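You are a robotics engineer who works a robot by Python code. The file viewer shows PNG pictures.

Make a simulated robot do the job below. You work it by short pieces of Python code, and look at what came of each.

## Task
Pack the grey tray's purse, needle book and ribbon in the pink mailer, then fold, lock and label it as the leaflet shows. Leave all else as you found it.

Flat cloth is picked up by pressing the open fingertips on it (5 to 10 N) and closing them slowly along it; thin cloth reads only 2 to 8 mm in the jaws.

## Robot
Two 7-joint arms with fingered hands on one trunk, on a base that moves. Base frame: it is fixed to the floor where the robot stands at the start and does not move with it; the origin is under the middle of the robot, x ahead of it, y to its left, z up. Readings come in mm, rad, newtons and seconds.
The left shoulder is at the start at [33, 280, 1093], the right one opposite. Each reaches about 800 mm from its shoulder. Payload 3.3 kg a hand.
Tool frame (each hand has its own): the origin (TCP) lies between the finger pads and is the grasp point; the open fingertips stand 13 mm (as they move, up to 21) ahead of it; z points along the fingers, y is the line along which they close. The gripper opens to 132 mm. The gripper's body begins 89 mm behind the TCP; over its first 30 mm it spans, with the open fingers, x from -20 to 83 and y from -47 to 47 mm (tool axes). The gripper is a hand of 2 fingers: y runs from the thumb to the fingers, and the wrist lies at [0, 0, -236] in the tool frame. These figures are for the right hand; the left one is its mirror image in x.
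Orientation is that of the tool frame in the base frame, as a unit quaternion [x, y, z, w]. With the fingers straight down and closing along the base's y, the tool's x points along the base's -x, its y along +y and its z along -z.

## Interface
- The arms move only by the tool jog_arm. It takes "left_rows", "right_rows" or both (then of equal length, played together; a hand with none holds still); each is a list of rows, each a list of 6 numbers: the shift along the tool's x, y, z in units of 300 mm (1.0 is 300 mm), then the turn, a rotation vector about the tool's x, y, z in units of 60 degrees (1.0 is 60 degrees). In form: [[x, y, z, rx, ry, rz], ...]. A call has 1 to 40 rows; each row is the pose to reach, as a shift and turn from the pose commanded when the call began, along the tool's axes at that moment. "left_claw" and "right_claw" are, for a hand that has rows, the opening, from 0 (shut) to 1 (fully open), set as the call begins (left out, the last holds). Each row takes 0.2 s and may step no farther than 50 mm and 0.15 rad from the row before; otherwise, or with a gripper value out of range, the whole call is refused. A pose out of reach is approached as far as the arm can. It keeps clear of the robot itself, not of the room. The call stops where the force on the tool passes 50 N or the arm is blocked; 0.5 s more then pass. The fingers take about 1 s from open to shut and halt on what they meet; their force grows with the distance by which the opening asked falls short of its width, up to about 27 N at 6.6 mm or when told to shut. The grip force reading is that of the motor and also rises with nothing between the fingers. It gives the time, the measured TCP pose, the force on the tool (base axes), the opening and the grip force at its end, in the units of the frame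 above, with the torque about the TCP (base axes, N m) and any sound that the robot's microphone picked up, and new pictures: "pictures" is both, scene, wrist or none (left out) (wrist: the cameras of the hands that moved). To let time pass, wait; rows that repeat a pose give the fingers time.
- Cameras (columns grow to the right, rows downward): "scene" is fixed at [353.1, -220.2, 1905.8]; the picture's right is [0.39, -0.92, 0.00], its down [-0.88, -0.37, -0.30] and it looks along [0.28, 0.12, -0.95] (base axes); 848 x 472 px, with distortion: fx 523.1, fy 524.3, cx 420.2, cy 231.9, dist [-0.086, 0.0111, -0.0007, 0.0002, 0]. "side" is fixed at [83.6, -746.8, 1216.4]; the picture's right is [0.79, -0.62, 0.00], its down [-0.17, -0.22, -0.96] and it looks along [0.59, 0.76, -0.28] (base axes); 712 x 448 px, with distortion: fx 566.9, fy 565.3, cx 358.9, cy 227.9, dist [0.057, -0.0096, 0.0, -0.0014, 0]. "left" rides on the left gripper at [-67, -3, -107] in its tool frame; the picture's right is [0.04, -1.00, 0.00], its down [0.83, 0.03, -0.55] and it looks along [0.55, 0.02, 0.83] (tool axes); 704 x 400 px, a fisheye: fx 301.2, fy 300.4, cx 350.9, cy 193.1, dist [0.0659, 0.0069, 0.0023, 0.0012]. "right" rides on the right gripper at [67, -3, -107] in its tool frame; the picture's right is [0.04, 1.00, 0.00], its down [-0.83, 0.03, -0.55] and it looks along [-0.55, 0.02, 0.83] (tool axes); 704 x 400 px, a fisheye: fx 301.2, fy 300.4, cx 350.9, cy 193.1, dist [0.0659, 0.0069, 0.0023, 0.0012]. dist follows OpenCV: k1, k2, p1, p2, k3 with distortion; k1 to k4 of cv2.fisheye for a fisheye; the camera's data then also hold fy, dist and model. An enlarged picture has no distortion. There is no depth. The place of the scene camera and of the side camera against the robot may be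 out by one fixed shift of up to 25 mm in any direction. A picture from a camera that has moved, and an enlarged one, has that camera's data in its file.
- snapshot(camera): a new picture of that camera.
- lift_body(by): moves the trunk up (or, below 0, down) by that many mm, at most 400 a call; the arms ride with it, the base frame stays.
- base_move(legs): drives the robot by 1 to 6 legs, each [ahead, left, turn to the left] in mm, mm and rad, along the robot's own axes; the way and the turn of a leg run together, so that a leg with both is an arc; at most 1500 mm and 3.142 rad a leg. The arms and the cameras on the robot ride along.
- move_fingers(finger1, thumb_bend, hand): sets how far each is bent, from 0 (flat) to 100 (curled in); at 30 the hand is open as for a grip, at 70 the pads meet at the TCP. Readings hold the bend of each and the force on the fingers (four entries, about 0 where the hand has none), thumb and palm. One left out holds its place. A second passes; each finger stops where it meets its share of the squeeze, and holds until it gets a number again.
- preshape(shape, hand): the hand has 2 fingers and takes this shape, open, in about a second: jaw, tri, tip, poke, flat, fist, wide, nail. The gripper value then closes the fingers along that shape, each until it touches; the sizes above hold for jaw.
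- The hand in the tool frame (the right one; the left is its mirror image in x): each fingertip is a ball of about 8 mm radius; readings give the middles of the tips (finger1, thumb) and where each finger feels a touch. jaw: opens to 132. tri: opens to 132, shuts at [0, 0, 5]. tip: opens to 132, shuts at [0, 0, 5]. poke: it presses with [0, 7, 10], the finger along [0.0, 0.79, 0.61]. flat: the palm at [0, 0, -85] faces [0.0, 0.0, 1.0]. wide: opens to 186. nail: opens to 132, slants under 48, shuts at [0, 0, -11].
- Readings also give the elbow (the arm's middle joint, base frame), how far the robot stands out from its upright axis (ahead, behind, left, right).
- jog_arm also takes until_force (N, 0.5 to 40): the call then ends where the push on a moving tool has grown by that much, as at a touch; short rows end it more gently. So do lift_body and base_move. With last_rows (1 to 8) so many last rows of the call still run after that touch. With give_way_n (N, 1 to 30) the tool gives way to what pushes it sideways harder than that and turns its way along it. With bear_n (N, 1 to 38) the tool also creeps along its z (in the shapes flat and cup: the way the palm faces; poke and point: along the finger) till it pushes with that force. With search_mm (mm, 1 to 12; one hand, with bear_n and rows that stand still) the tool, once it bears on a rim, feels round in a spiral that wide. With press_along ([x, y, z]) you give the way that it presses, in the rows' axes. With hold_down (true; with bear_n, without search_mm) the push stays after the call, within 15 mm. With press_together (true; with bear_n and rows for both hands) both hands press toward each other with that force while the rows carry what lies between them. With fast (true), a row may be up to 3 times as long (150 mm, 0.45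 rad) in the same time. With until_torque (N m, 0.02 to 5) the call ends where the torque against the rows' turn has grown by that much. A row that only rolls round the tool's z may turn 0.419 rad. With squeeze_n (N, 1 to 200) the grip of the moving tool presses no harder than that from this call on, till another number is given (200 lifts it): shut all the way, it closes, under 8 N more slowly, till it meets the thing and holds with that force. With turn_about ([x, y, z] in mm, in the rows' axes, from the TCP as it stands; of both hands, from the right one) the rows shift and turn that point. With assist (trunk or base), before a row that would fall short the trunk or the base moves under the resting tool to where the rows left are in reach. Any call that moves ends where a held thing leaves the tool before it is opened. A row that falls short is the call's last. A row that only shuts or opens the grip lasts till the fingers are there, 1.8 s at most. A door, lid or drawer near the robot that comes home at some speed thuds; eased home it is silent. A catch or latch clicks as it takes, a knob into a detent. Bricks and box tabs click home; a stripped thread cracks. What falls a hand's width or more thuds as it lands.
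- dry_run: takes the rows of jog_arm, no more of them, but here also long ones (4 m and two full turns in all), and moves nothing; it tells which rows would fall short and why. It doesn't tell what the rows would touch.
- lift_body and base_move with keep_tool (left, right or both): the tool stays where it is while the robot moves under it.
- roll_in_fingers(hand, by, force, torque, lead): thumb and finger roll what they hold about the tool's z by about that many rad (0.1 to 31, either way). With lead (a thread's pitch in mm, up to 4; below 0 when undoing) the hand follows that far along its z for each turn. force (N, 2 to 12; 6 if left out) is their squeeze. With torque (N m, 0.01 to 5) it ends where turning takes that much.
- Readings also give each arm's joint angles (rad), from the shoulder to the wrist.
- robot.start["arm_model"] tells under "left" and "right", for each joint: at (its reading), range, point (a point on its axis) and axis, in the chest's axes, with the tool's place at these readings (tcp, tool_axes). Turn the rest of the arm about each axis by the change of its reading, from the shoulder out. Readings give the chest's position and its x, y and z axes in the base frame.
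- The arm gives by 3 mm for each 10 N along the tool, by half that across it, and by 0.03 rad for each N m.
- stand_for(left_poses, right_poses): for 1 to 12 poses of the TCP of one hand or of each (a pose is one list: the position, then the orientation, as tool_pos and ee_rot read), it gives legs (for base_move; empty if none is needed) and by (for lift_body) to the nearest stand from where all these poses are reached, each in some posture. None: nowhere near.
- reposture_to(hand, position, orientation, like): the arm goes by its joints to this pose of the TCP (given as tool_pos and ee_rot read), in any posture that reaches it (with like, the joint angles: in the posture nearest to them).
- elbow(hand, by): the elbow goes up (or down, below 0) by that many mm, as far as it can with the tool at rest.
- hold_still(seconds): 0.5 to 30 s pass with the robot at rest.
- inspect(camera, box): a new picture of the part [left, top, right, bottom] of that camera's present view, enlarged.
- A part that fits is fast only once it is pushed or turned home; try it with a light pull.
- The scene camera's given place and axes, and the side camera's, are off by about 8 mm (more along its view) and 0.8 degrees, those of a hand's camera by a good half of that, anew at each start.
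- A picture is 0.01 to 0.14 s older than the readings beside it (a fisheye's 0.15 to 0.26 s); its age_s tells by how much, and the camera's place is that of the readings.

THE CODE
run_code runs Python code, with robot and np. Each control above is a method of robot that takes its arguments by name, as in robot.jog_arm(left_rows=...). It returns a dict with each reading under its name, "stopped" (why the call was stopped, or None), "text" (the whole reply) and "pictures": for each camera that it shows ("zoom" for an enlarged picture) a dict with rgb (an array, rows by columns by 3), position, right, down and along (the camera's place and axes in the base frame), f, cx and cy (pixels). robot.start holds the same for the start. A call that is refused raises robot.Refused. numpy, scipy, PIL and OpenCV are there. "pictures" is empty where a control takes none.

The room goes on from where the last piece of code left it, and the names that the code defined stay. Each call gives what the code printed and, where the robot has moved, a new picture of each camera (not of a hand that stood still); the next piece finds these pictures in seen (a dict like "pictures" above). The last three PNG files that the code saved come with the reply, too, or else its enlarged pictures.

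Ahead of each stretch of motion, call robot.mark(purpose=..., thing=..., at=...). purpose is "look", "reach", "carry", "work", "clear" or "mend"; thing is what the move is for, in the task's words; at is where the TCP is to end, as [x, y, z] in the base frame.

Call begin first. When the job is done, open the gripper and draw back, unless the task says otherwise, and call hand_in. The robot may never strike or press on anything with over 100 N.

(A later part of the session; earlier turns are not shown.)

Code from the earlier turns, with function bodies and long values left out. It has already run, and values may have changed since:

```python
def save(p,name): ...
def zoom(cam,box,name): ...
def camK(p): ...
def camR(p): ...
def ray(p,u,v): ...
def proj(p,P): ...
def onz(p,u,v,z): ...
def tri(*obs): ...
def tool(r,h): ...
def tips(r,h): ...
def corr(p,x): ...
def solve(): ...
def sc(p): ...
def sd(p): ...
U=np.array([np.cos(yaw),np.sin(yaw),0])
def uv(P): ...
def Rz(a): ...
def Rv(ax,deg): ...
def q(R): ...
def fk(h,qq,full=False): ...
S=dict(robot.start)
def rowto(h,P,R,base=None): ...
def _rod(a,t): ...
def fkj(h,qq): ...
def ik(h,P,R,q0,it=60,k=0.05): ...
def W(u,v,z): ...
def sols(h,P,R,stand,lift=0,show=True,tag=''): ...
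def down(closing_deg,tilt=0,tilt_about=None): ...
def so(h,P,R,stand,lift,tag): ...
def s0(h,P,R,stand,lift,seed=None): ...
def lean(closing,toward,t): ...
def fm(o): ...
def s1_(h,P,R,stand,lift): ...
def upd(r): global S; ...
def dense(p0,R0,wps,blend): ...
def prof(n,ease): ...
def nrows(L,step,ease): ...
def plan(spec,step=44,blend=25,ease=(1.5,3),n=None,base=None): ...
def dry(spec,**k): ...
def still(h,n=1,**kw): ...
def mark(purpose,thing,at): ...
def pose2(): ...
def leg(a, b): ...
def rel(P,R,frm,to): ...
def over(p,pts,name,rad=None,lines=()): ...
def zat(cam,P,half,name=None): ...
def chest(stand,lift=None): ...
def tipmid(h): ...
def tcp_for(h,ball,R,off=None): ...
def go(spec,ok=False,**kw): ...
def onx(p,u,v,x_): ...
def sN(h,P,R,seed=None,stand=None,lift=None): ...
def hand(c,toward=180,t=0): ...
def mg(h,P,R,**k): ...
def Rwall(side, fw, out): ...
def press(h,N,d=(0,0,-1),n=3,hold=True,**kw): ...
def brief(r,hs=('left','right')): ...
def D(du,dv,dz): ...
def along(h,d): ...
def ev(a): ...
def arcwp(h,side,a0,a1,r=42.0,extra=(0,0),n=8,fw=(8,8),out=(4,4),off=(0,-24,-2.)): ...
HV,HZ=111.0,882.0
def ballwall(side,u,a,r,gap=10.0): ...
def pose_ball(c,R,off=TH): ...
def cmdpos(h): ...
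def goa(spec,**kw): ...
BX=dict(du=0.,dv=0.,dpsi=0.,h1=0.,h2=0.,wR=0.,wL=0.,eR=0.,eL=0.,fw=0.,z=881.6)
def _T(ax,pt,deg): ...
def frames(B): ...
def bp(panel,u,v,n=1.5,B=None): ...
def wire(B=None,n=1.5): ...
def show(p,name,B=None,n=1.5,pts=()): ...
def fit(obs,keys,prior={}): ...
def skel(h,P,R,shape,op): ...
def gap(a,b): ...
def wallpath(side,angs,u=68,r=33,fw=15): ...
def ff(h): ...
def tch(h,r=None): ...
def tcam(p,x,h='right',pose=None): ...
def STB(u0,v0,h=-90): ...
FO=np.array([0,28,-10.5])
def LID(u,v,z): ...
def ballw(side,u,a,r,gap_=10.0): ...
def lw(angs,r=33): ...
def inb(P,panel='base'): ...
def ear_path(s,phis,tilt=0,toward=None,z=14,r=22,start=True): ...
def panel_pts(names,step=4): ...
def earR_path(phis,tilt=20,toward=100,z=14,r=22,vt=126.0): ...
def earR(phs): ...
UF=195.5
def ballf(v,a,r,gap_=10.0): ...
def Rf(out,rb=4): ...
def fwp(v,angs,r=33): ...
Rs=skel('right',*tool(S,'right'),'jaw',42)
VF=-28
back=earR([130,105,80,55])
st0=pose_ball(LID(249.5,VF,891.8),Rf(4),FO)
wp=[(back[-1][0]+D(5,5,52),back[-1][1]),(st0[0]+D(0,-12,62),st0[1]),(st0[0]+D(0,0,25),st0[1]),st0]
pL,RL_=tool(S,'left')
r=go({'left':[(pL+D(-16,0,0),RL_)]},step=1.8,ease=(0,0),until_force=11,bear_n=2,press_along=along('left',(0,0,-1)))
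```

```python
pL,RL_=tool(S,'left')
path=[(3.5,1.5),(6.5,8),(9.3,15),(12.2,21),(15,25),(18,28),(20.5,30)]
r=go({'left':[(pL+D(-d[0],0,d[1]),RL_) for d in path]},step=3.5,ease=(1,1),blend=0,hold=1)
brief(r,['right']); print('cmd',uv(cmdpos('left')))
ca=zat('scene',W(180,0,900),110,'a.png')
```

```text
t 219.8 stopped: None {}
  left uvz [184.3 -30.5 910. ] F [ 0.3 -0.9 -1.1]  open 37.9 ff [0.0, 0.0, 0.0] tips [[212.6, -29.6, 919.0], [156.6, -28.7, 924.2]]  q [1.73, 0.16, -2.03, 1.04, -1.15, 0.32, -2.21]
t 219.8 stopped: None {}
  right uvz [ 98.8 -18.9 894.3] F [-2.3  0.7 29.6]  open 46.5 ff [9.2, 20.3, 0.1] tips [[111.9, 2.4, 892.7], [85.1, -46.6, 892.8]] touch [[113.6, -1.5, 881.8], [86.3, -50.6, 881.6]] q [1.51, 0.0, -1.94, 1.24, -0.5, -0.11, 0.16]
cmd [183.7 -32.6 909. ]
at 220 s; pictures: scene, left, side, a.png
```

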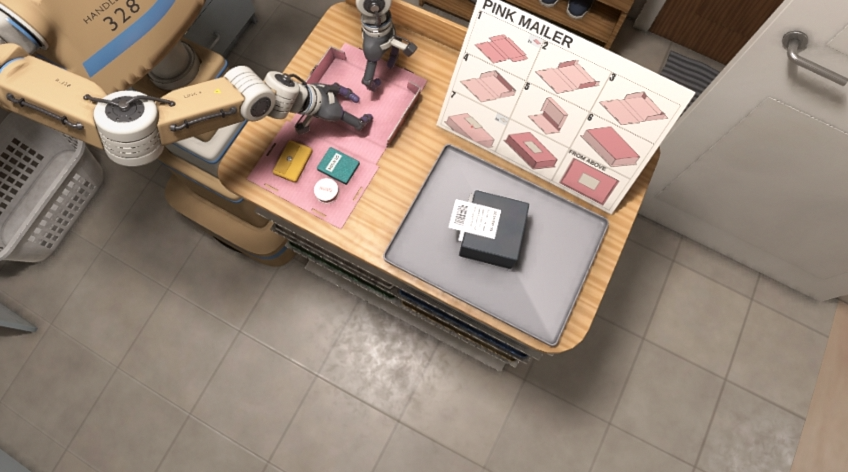

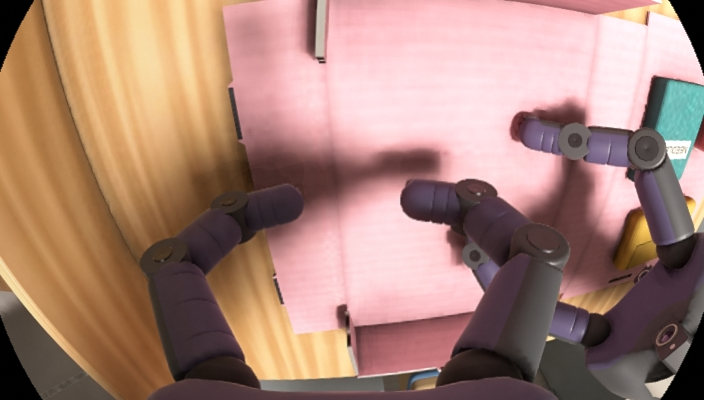

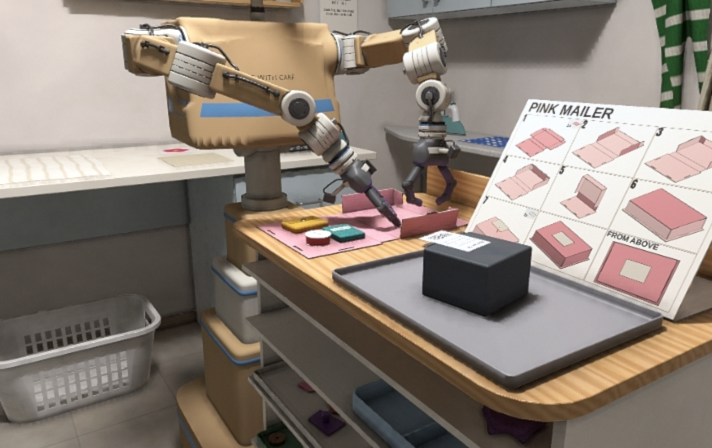

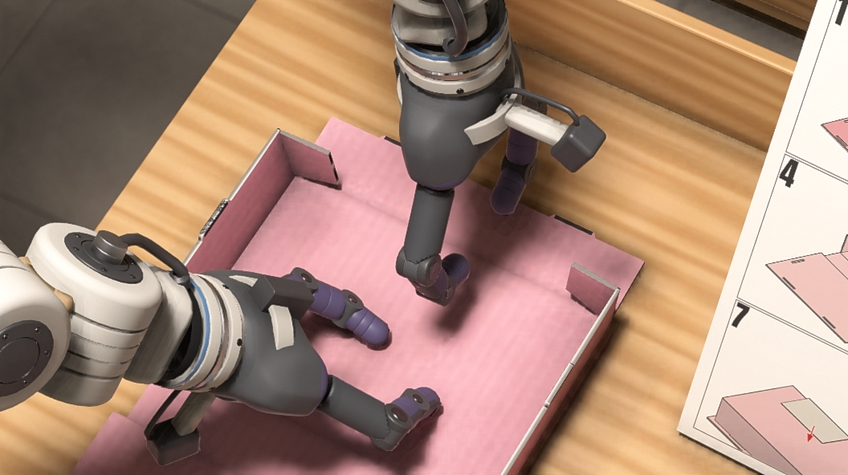

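```python
mark('mend','front wall of the mailer',LID(205,VF,880))
st1=pose_ball(W(247,-32,891),Rf(4),FO)
r=go({'left':[(st1[0]+D(-2,0,12),st1[1]),st1]},step=25,blend=5,ease=(1,3))
pL,RL_=tool(S,'left')
r=go({'left':[(pL+D(0,0,-7),RL_)]},step=1.5,ease=(0,0),until_force=2)
pL,RL_=tool(S,'left')
r=go({'left':[(pL+D(-24,0,0),RL_)]},step=2.4,ease=(0,0),until_force=15,bear_n=2,press_along=along('left',(0,0,-1)))
brief(r,['right']); print('cmd',uv(cmdpos('left')))
cc=zoom('left',[240,130,380,270],'c.png')
```

```text
t 220.9 stopped: None {}
  left uvz [219.1 -33.  881.6] F [-0.5  0.5  0.1]  open 38.2 ff [0.0, 0.1, 0.0] tips [[247.4, -32.1, 890.6], [191.5, -31.3, 895.8]]  q [1.68, 0.23, -2.06, 1.04, -1.1, 0.3, -2.26]
t 222.3 stopped: stopped in row 4 (left hand): the force on the tool changed by as much as was asked; the commanded pose now lies on the row's line, as far along as the tool got {}
  left uvz [218.8 -33.7 880.1] F [0.  0.6 1.2]  open 38.8 ff [0.7, 0.0, 0.0] tips [[247.1, -32.9, 889.2], [191.1, -31.9, 894.2]] touch [[242.8, -29.0, 880.6], None] q [1.68, 0.23, -2.06, 1.05, -1.09, 0.29, -2.26]
t 225.0 stopped: stopped in row 10 (left hand): the force on the tool changed by as much as was asked; the commanded pose now lies on the row's line, as far along as the tool got {}
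  left uvz [206.8 -35.7 882.1] F [11.6 -0.1  1.6]  open 44.7 ff [15.8, 0.1, 0.0] tips [[238.1, -34.9, 890.1], [178.9, -34.3, 895.7]] touch [[233.8, -36.4, 884.8], None] q [1.68, 0.18, -2.07, 1.0, -1.11, 0.3, -2.24]
t 225.0 stopped: stopped in row 10 (left hand): the force on the tool changed by as much as was asked; the commanded pose now lies on the row's line, as far along as the tool got {}
  right uvz [ 99.1 -18.6 894.3] F [-6.3  0.7 30. ]  open 46.7 ff [9.7, 20.8, 0.0] tips [[112.1, 2.7, 892.7], [85.3, -46.2, 892.8]] touch [[113.3, -0.2, 882.5], [85.9, -50.5, 882.4]] q [1.51, 0.0, -1.94, 1.24, -0.5, -0.11, 0.16]
cmd [200.1 -34.4 881.9]
at 225 s; pictures: scene, left, side, c.png
```

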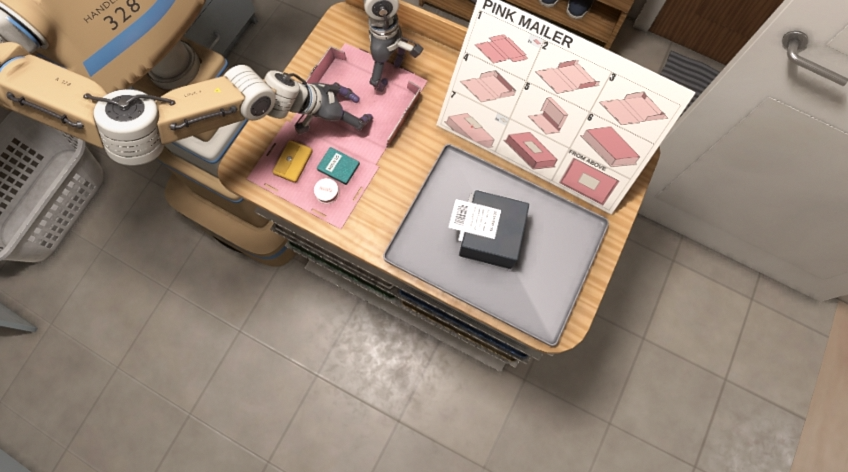

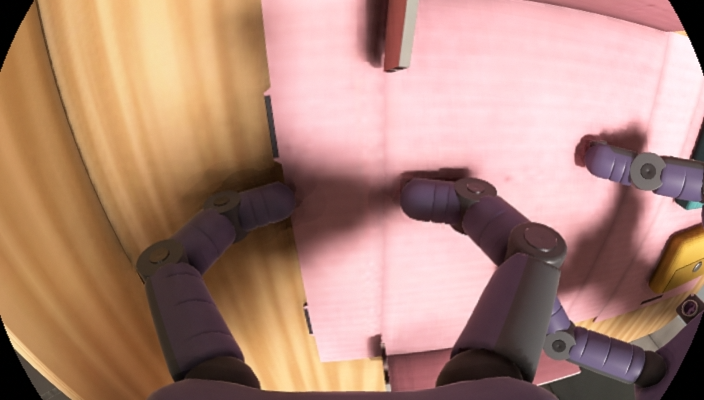

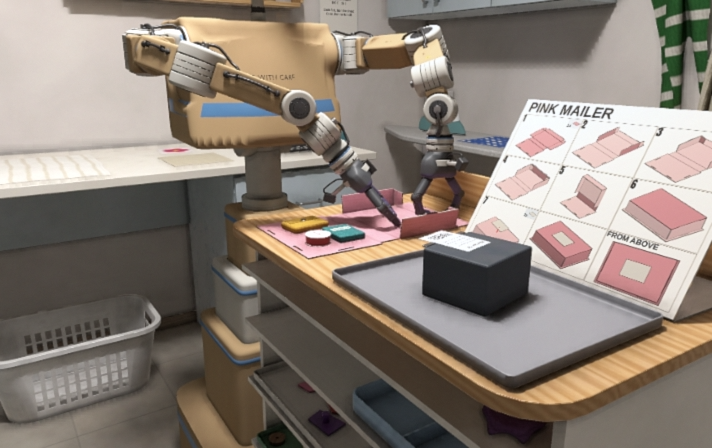

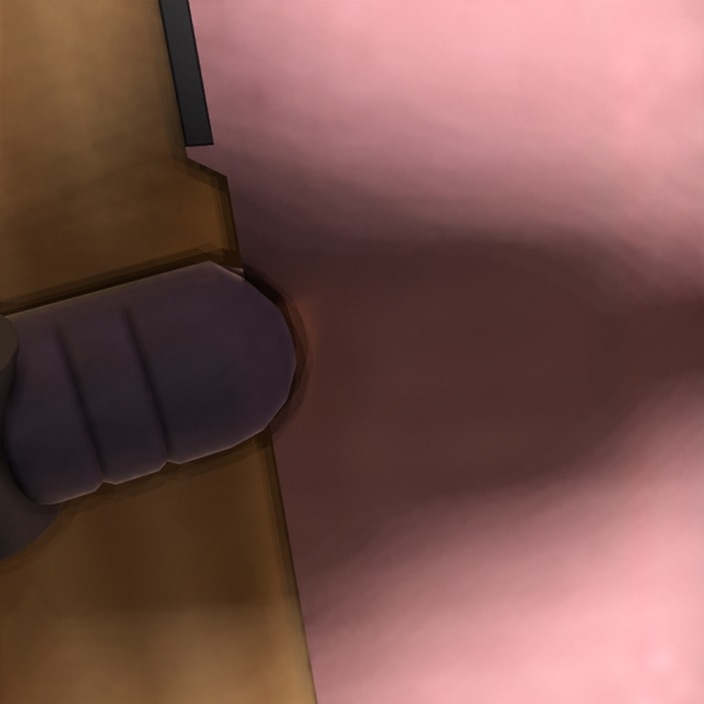

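```python
mark('work','front wall of the mailer',LID(190,VF,905))
pL,RL_=tool(S,'left')
r=go({'left':[(pL+D(-3,0,1),RL_),(pL+D(-5.5,0,8),RL_)]},step=3,ease=(1,1),blend=0)
if ff('left')[0]>8:
    pL,RL_=tool(S,'left')
    r=go({'left':[(pL+D(-3,0,7),RL_)]},step=3,ease=(1,1),blend=0)
brief(r,['right']); print('cmd',uv(cmdpos('left')))
cc=zoom('left',[240,130,380,270],'c.png')
```

```text
t 226.6 stopped: None {}
  left uvz [206.4 -34.4 889.4] F [17.5 -2.2  0.3]  open 41.4 ff [27.4, 0.0, 0.0] tips [[237.6, -33.6, 897.5], [178.4, -33.1, 903.0]] touch [[233.2, -36.4, 892.0], None] q [1.7, 0.17, -2.06, 1.01, -1.13, 0.31, -2.23]
t 227.8 stopped: None {}
  left uvz [203.  -34.3 896.5] F [20.9 -0.1  1.2]  open 40.8 ff [28.4, 0.0, 0.0] tips [[231.7, -33.6, 906.4], [175.0, -33.0, 910.1]] touch [[227.1, -36.6, 900.2], None] q [1.71, 0.16, -2.06, 1.01, -1.14, 0.32, -2.22]
t 227.8 stopped: None {}
  right uvz [ 98.7 -18.4 894.2] F [-6.9  0.4 31.2]  open 47.0 ff [9.5, 20.8, 0.1] tips [[111.3, 1.8, 892.2], [84.9, -46.1, 892.7]] touch [[113.0, -0.1, 882.0], [85.3, -50.7, 883.1]] q [1.51, 0.01, -1.94, 1.24, -0.5, -0.11, 0.16]
cmd [191.3 -34.  897.9]
at 229 s; pictures: scene, left, side, c.png
```

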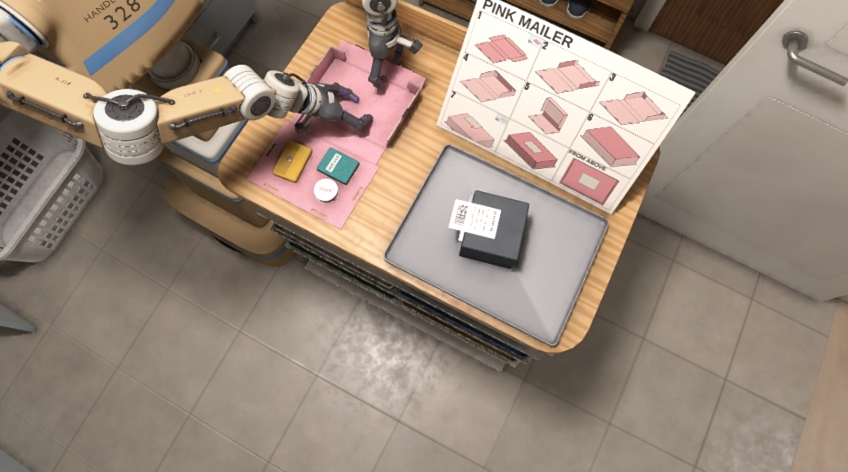

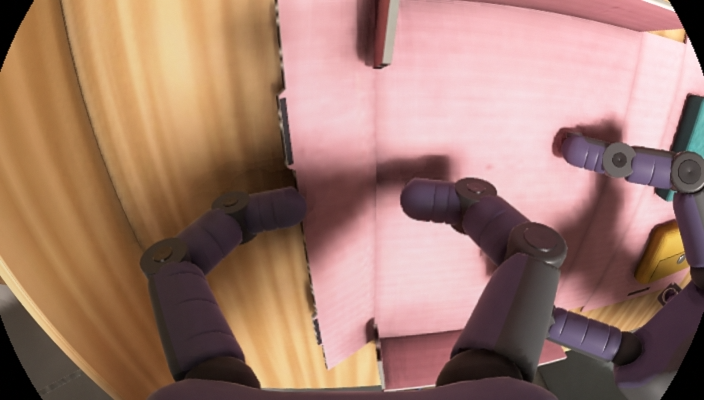

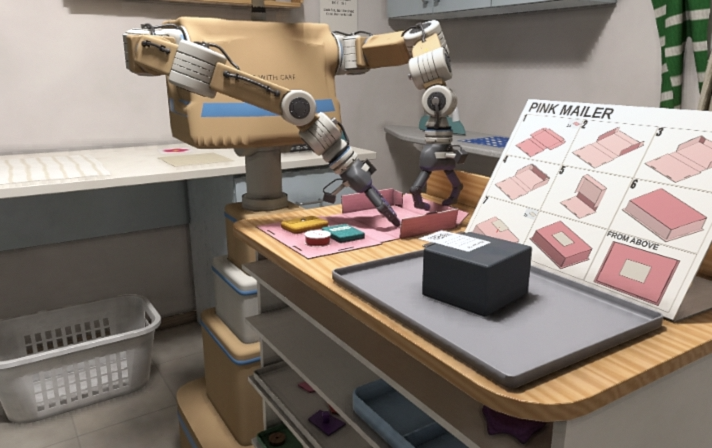

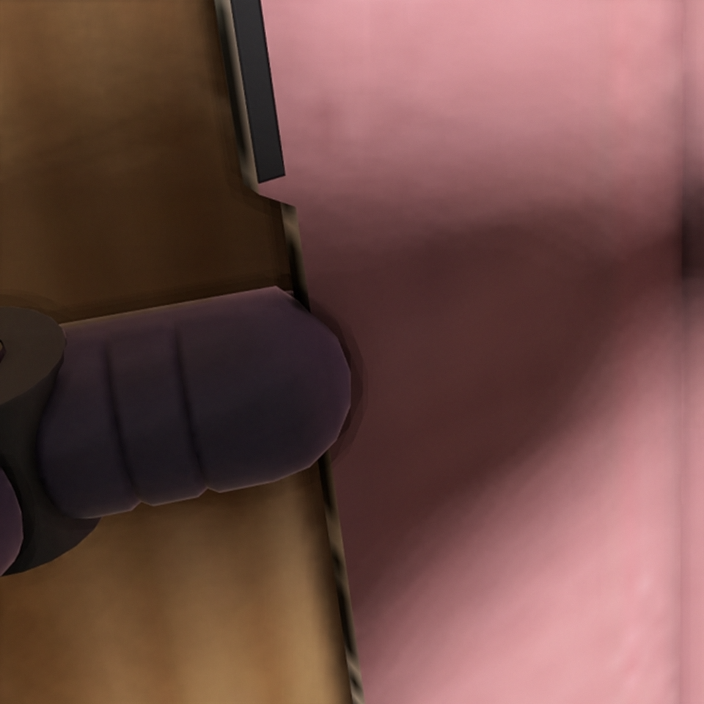

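```python
pL,RL_=tool(S,'left')
r=go({'left':[(pL+D(-1.5,0,6),RL_),(pL+D(-4,0,10),RL_),(pL+D(-7,0,12.5),RL_)]},step=3,ease=(1,1),blend=0,hold=2)
brief(r,['right']); print('cmd',uv(cmdpos('left')))
ca=zat('scene',W(180,0,900),110,'a.png')
```

```text
t 230.6 stopped: None {}
  left uvz [191.1 -34.5 911.4] F [11.4  1.3  8.7] mean [13.13, 0.82, 8.45] open 34.8 ff [13.9, 0.1, 0.0] tips [[211.4, -33.5, 925.5], [163.1, -33.1, 925.1]] touch [[206.6, -34.5, 919.4], None] q [1.74, 0.14, -2.05, 1.0, -1.17, 0.34, -2.22]
t 230.6 stopped: None {}
  right uvz [ 98.6 -18.5 894.2] F [-4.7  1.4 28.6] mean [-5.45, 0.87, 29.99] open 47.0 ff [8.8, 20.9, 0.0] tips [[111.2, 1.6, 892.2], [84.8, -46.2, 892.7]] touch [[113.2, -0.9, 882.1], [84.8, -49.8, 883.0]] q [1.51, 0.0, -1.94, 1.23, -0.5, -0.11, 0.16]
cmd [185.4 -34.2 909.2]
at 231 s; pictures: scene, left, side, a.png
```

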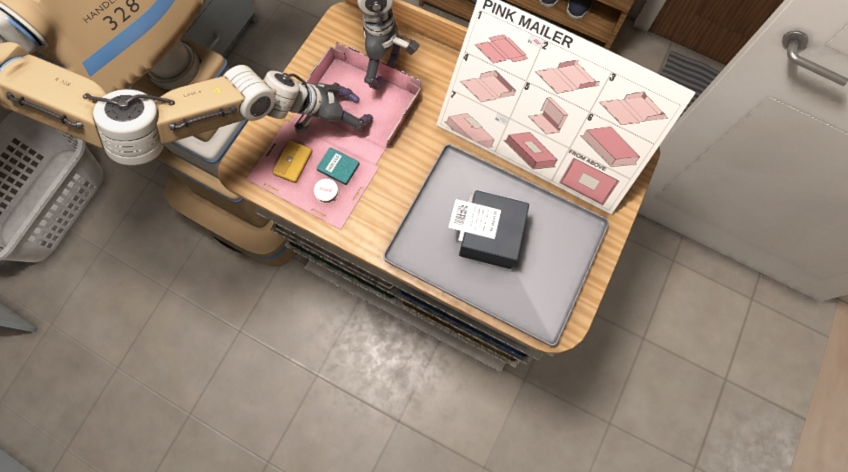

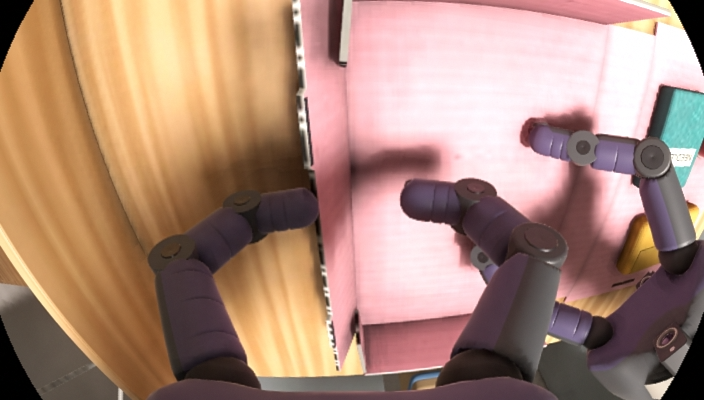

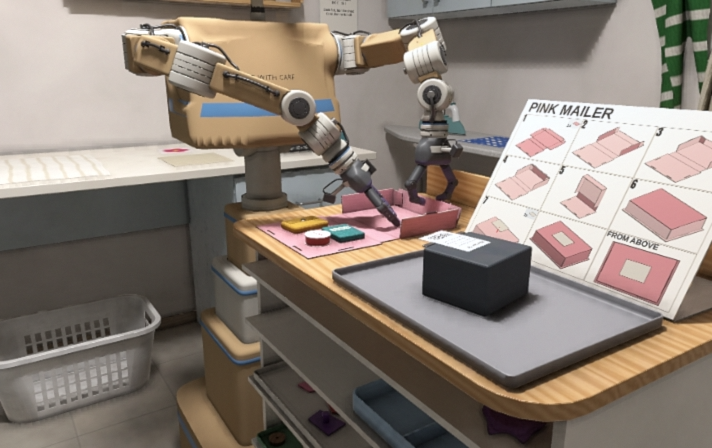

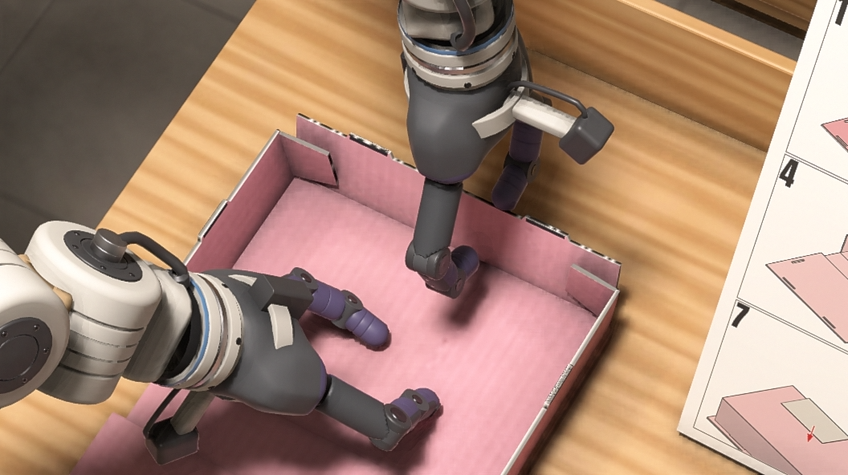

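```python
UF=193.5
R4=Rf(4)
wp=[pose_ball(LID(u_,VF,z_),R4,FO) for u_,z_ in[(221,930),(235,927),(243,913),(241,898),(232,893.5)]]+fwp(VF,np.linspace(48,92,7))
r=goa({'left':wp},step=9,ease=(1,2),blend=2,hold=1)
ca=zat('scene',W(180,0,900),110,'a.png')
cb=zat('side',W(190,-20,905),70,'b.png')
```

```text
t 234.3 stopped: None {}
  left uvz [176.8 -32.7 904.7] F [ 5.5 -1.1 -5.9]  open 45.1 ff [7.0, 0.1, 0.0] tips [[207.7, -32.2, 912.0], [149.3, -30.9, 919.2]] touch [[203.4, -32.5, 913.3], None] q [1.72, 0.14, -2.03, 1.02, -1.14, 0.33, -2.2]
at 235 s; pictures: scene, left, side, a.png, b.png
```

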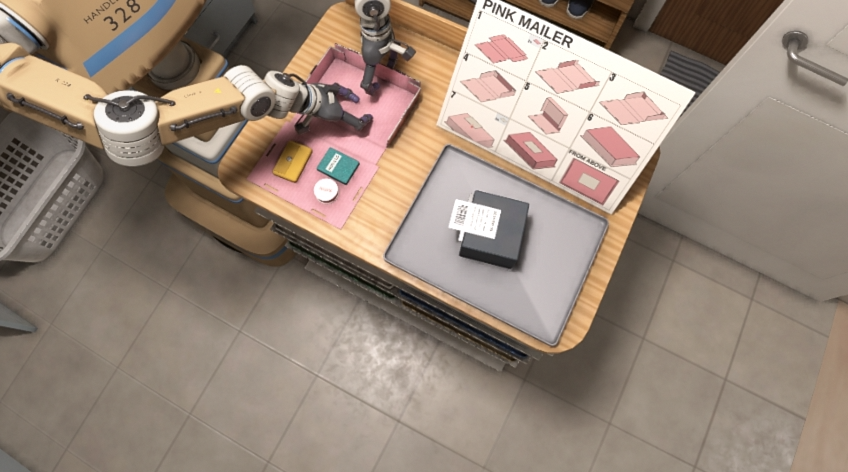

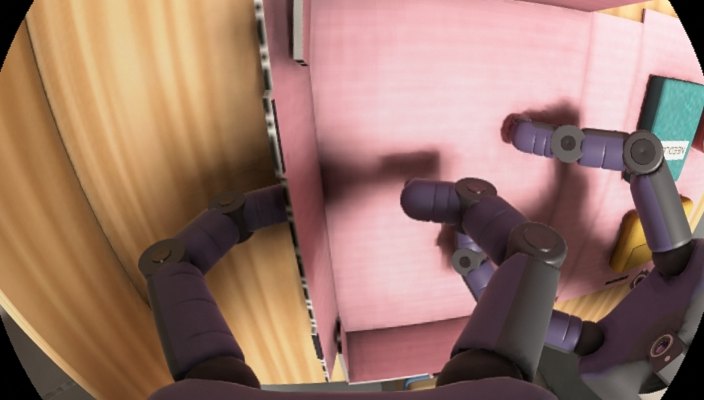

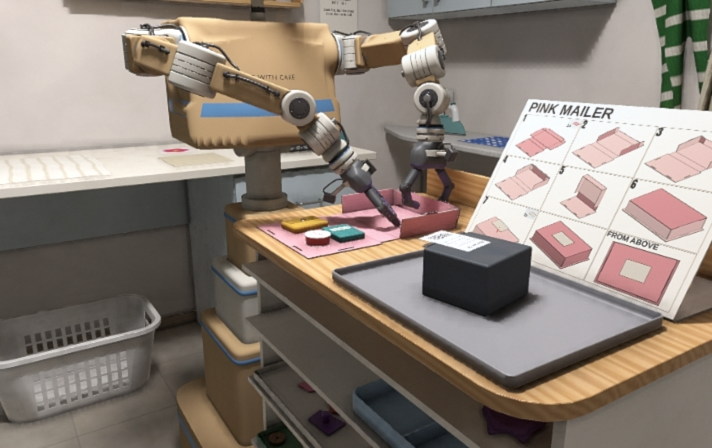

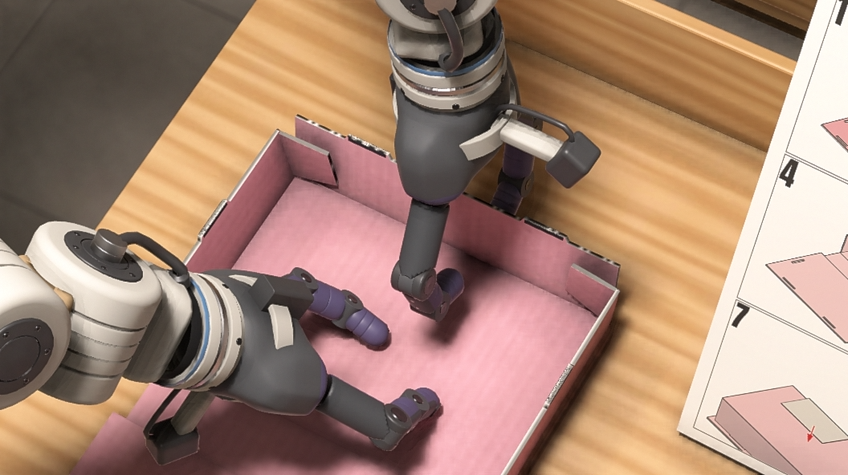

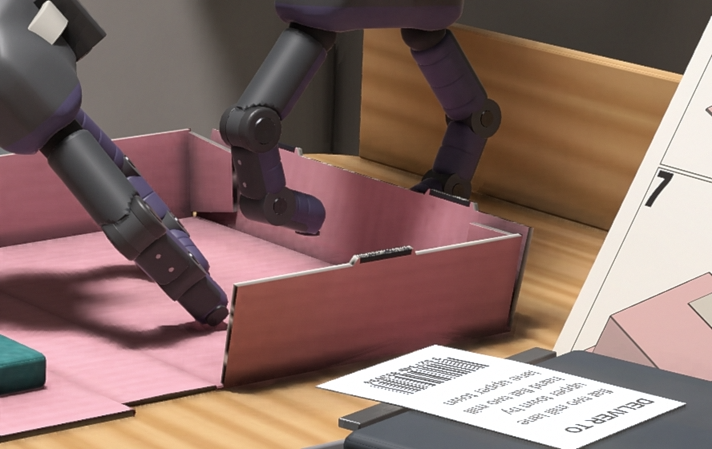

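```python
r=go({'left':fwp(VF,np.linspace(98,128,6))},step=3,ease=(0,0),blend=0,until_force=10)
ca=zat('scene',W(180,0,900),110,'a.png')
cb=zat('side',W(190,-20,905),70,'b.png')
```

```text
t 237.9 stopped: stopped in row 12 (left hand): the force on the tool changed by as much as was asked; the commanded pose now lies on the row's line, as far along as the tool got {}
  left uvz [166.7 -32.4 909. ] F [10.9  0.9 -3.3]  open 39.1 ff [10.1, 0.0, 0.0] tips [[194.7, -31.5, 916.6], [139.8, -30.8, 924.7]] touch [[189.7, -31.7, 912.9], None] q [1.72, 0.15, -2.0, 1.02, -1.13, 0.34, -2.2]
at 238 s; pictures: scene, left, side, a.png, b.png
```

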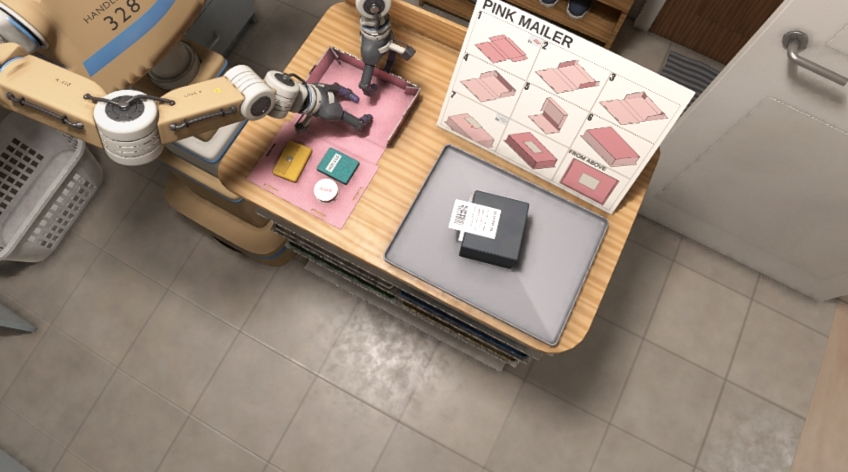

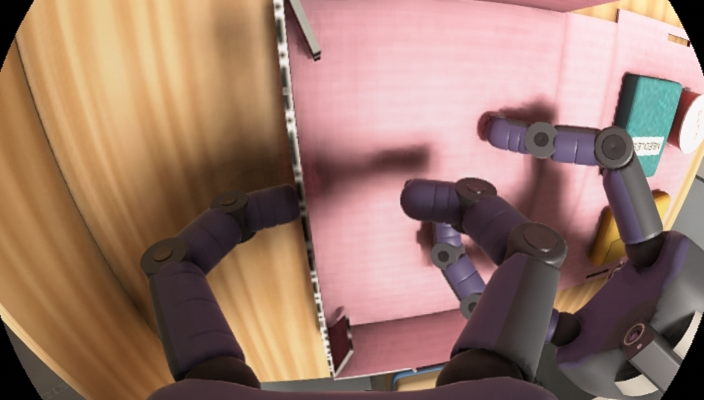

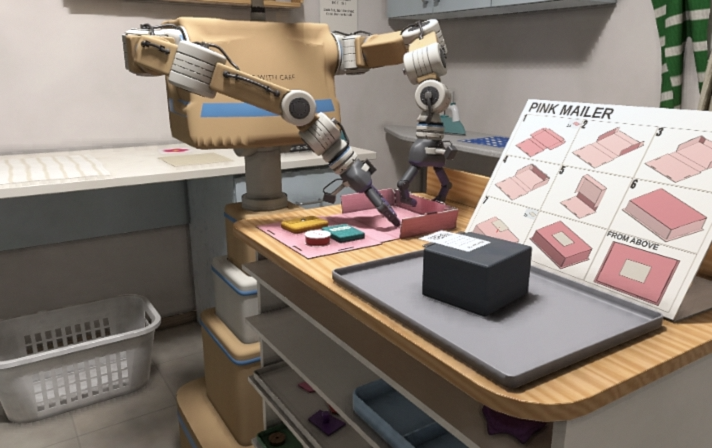

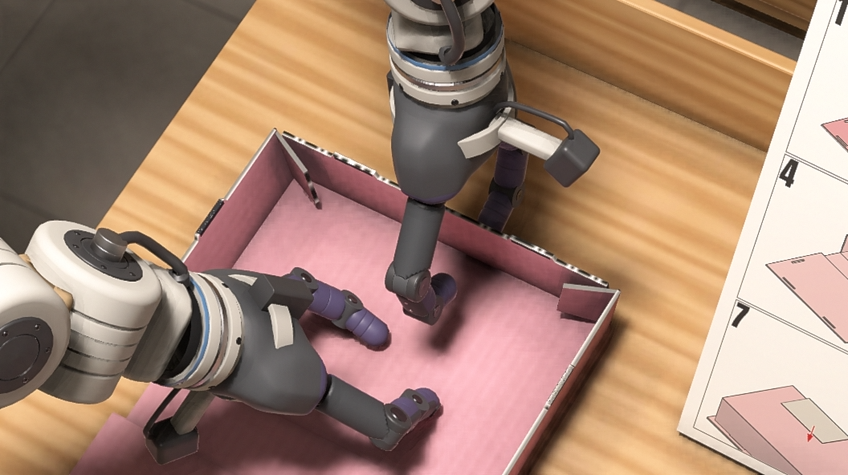

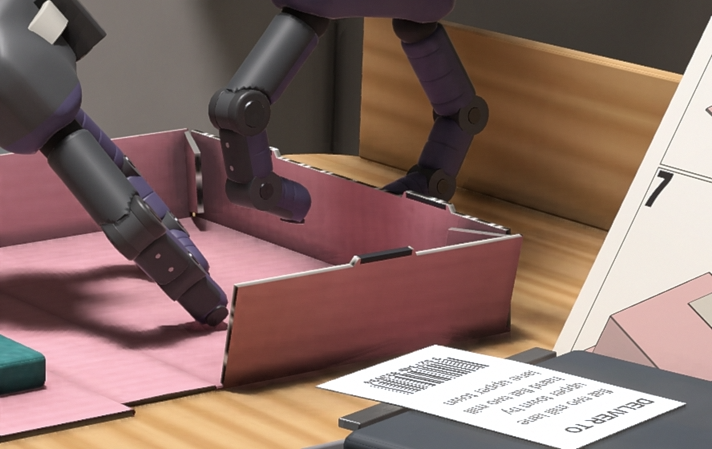

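```python
print(uv(cmdpos('left')), [uv(w[0]) for w in fwp(VF,[120,128,140,150])])
r=goa({'left':fwp(VF,np.linspace(128,146,4))},step=1.6,ease=(0,0),blend=0,until_force=10)
ca=zat('scene',W(180,0,900),110,'a.png')
cb=zat('side',W(190,-20,905),70,'b.png')
```

```text
[162.1 -32.7 911.6] [array([156.7, -32.1, 909.5]), array([151.9, -32. , 909. ]), array([145.3, -31.8, 907.2]), array([140.4, -31.7, 904.8])]
t 244.3 stopped: stopped in row 29 (left hand): the force on the tool changed by as much as was asked; the commanded pose now lies on the row's line, as far along as the tool got {}
  left uvz [153.3 -32.8 909.5] F [ 8.2 -0.1  2.2]  open 36.5 ff [7.8, 0.0, 0.0] tips [[178.5, -32.8, 914.1], [128.7, -30.7, 928.4]] touch [[173.1, -27.6, 908.3], None] q [1.69, 0.24, -1.94, 1.09, -1.05, 0.34, -2.21]
at 244 s; pictures: scene, left, side, a.png, b.png
```

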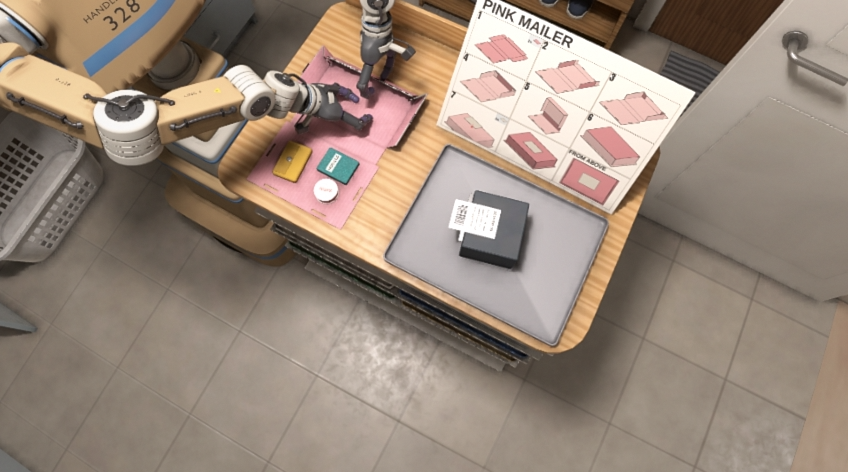

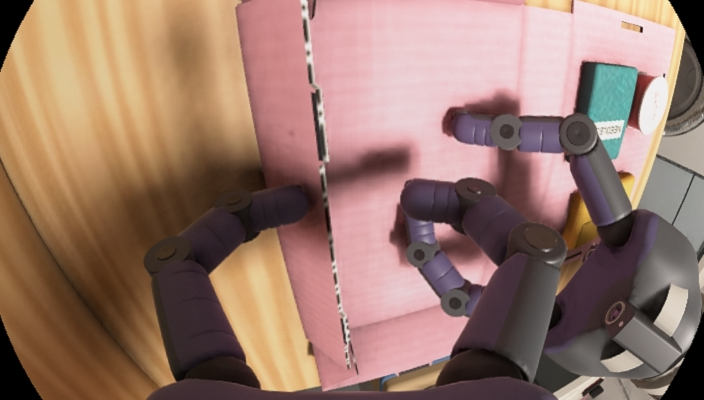

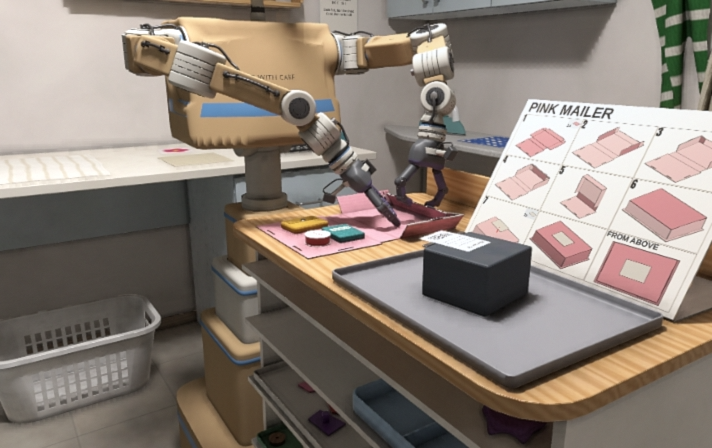

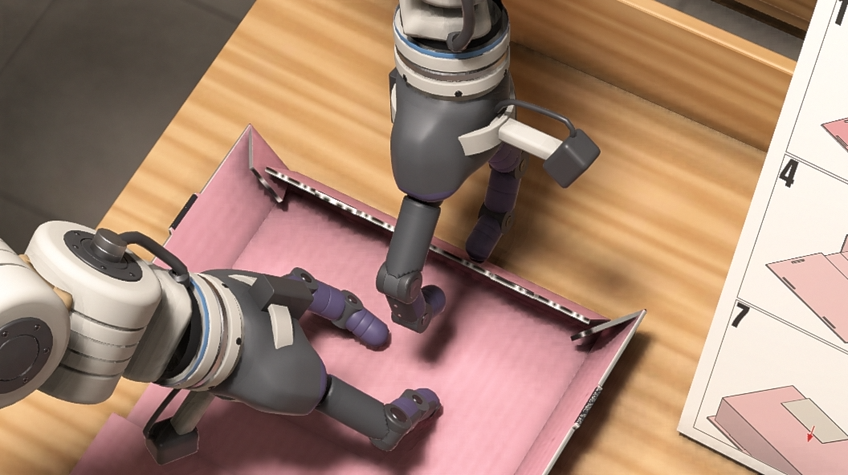

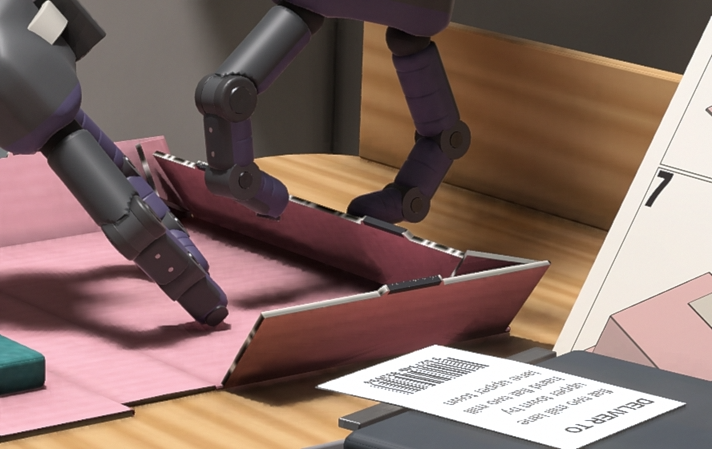

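```python
BX.update(fw=127,wL=58,wR=58,eL=135,eR=135)
fit([(ca,(249,125),('wL',193,153.8,0)),(ca,(252,168),('eL',224.4,146,0)),(ca,(645,311),('wR',193,-153.8,0)),(ca,(574,338),('eR',224.4,-146,0)),(ca,(267,169),('front',239,110.7,0)),(cb,(156,153),('front',239,110.7,0)),(cb,(549,263),('wR',193,-153.8,0)),(cb,(262,314),('wR',47.5,-153.8,0))],['fw','wL','wR','eL','eR'])
r=go({'left':fwp(VF,np.linspace(120,52,8))},step=8,ease=(1,2),blend=0,hold=2)
ca=zat('scene',W(180,0,900),110,'a.png')
cb=zat('side',W(190,-20,905),70,'b.png')
```

```text
{'fw': 126.8, 'wL': 54.5, 'wR': 60.0, 'eL': 151.0, 'eR': 151.8} res mm [1.4, -1.3, -0.8, -1.5, -1.9, -4.0, 11.8, -5.8, -0.2, -0.2, 0.1, 0.3, -0.3, -2.0, -0.3, -1.5]
t 247.6 stopped: None {}
  left uvz [187.7 -32.6 889.9] F [-0.6  0.8 -0.7] mean [0.04, -0.18, -0.08] open 38.7 ff [0.0, 0.1, 0.0] tips [[216.1, -32.1, 897.8], [160.4, -30.8, 904.7]]  q [1.69, 0.17, -2.04, 1.02, -1.1, 0.32, -2.23]
at 248 s; pictures: scene, left, side, a.png, b.png
```

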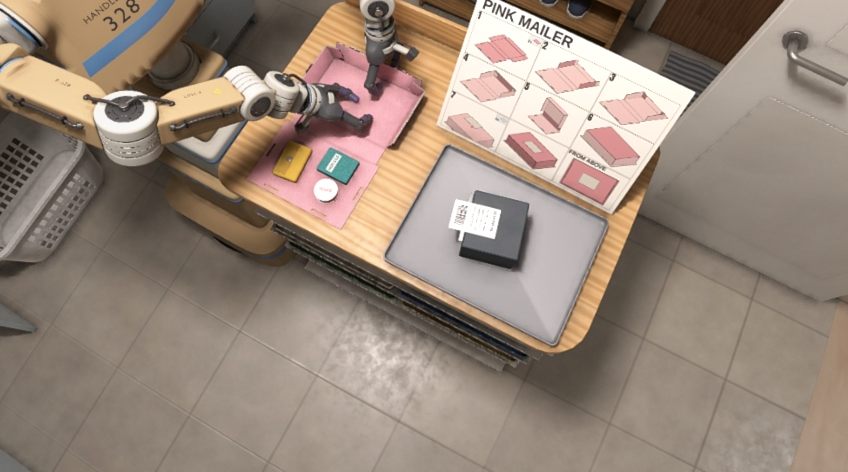

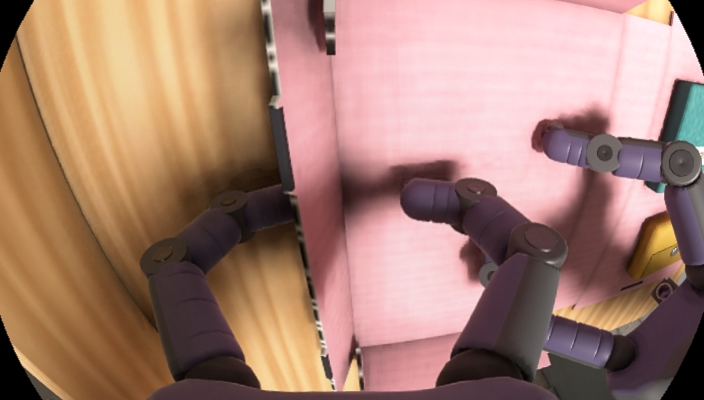

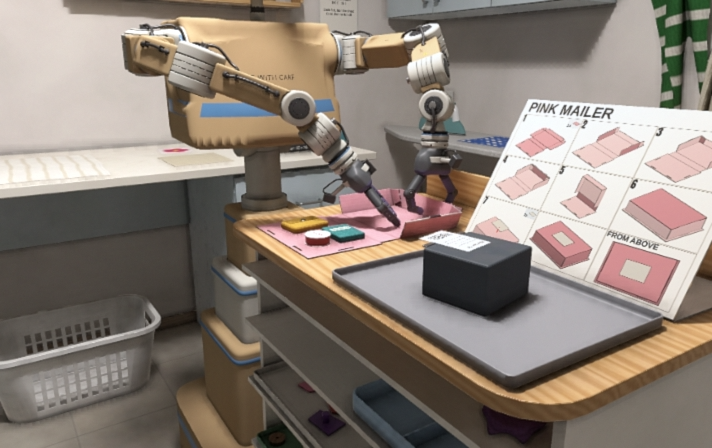

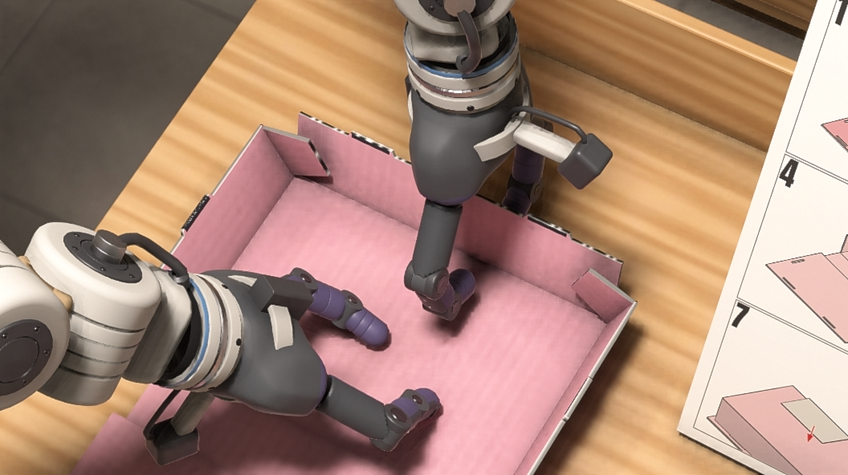

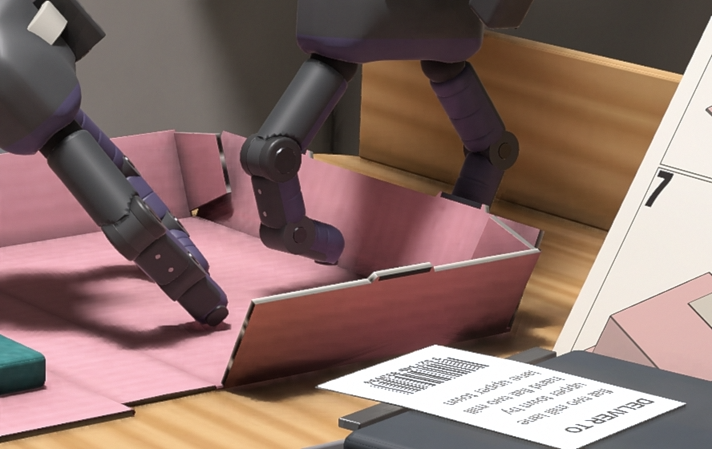

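```python
BX.update(fw=68,wL=68,wR=68,eL=88,eR=88)
fit([(ca,(261,125),('wL',193,153.8,0)),(ca,(310,141),('eL',224.4,146,0)),(ca,(328,174),('eL',224.4,117.7,0)),(ca,(635,304),('wR',193,-153.8,0)),(ca,(590,269),('eR',224.4,-146,0)),(ca,(300,113),('front',239,110.7,0)),(ca,(622,262),('front',239,-110.7,0)),(cb,(222,133),('front',239,110.7,0)),(cb,(539,250),('wR',193,-153.8,0)),(cb,(253,300),('wR',47.5,-153.8,0)),(cb,(174,131),('wL',193,153.8,0)),(ca,(114,412),('base',0,119.7,1.5))],['fw','wL','wR','eL','eR','du','dv'])
from matplotlib.path import Path
```

```text
{'fw': 69.1, 'wL': 69.6, 'wR': 65.5, 'eL': 85.7, 'eR': 83.3, 'du': -1.0, 'dv': -1.5} res mm [0.5, 0.4, -0.8, -0.4, 0.5, 0.2, -0.3, -1.3, 0.0, 0.0, -0.6, -0.1, -0.2, 0.9, 1.3, -0.5, -0.1, 0.8, -0.5, 1.3, 0.5, 0.4, -0.6, 0.3]
Traceback (most recent call last):
  File "code98", line 4, in <module>
    from matplotlib.path import Path
ModuleNotFoundError: No module named 'matplotlib'
at 248 s; pictures: none, as the robot has not moved
```

```python
def pen(fw,wl_,e):
    B=dict(BX);B.update(fw=fw,wL=wl_,eL=e); F=frames(B); M=np.linalg.inv(F['eL'])@F['front']; worst=-99;cnt=0
    for s_ in np.linspace(195.5,239,60):
        for n_ in(1.5,-1.5):
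            p_=(M@[s_,110.7,n_,1])[:3]; f=(p_[0]-193)/31.4
            if 0<=f<=1 and 113.3+4.4*f<=p_[1]<=153.8-7.8*f:
                cnt+=1; worst=max(worst,p_[2]+1.5)
    return worst,cnt
for fw in(100,115,127,135,140,145):
    for w_ in np.arange(86,10,-1.):
        d,c=pen(fw,w_,151)
        if d<=0: break
    B=dict(BX);B.update(fw=fw,wL=w_,eL=151);F=frames(B)
    tipc=[(np.linalg.inv(F['front'])@F['eL']@[224.4,v_,0,1])[:3].round(1).tolist() for v_ in(117.7,146)]
    print(fw,'wall',w_,'contact pts',c,'ear tip corners in front wall axes',tipc)
```

```text
100 wall 70.0 contact pts 100 ear tip corners in front wall axes [[211.8, 99.2, 27.6], [237.9, 108.9, 22.9]]
115 wall 61.0 contact pts 107 ear tip corners in front wall axes [[219.9, 101.1, 21.7], [242.4, 114.8, 11.2]]
127 wall 48.0 contact pts 102 ear tip corners in front wall axes [[225.5, 104.3, 14.9], [242.3, 123.2, 2.3]]
135 wall 40.0 contact pts 85 ear tip corners in front wall axes [[227.8, 106.4, 10.0], [240.7, 128.1, -2.8]]
140 wall 33.0 contact pts 71 ear tip corners in front wall axes [[228.9, 108.4, 6.8], [238.8, 132.1, -5.0]]
145 wall 25.0 contact pts 37 ear tip corners in front wall axes [[229.5, 110.7, 3.7], [236.4, 136.3, -6.1]]
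at 248 s; pictures: none, as the robot has not moved
```

```python
BX.update(du=0.7,dv=-1.8)
r=go({'left':fwp(VF,np.linspace(62,143,10))},step=5,ease=(1,3),blend=0,hold=3)
ca=zat('scene',W(180,0,900),110,'a.png')
cb=zat('side',W(190,-20,905),70,'b.png')
cd=zat('scene',W(180,115,900),70,'c.png')
```

```text
t 252.7 stopped: None {}
  left uvz [151.7 -32.9 907.3] F [16.8 -1.3  3.2] mean [16.02, -0.52, 3.27] open 41.0 ff [15.4, 0.0, 0.0] tips [[182.5, -32.3, 911.6], [126.6, -31.1, 925.7]] touch [[177.1, -28.0, 904.3], None] q [1.69, 0.2, -1.96, 1.06, -1.06, 0.34, -2.2]
at 253 s; pictures: scene, left, side, a.png, b.png, c.png
```

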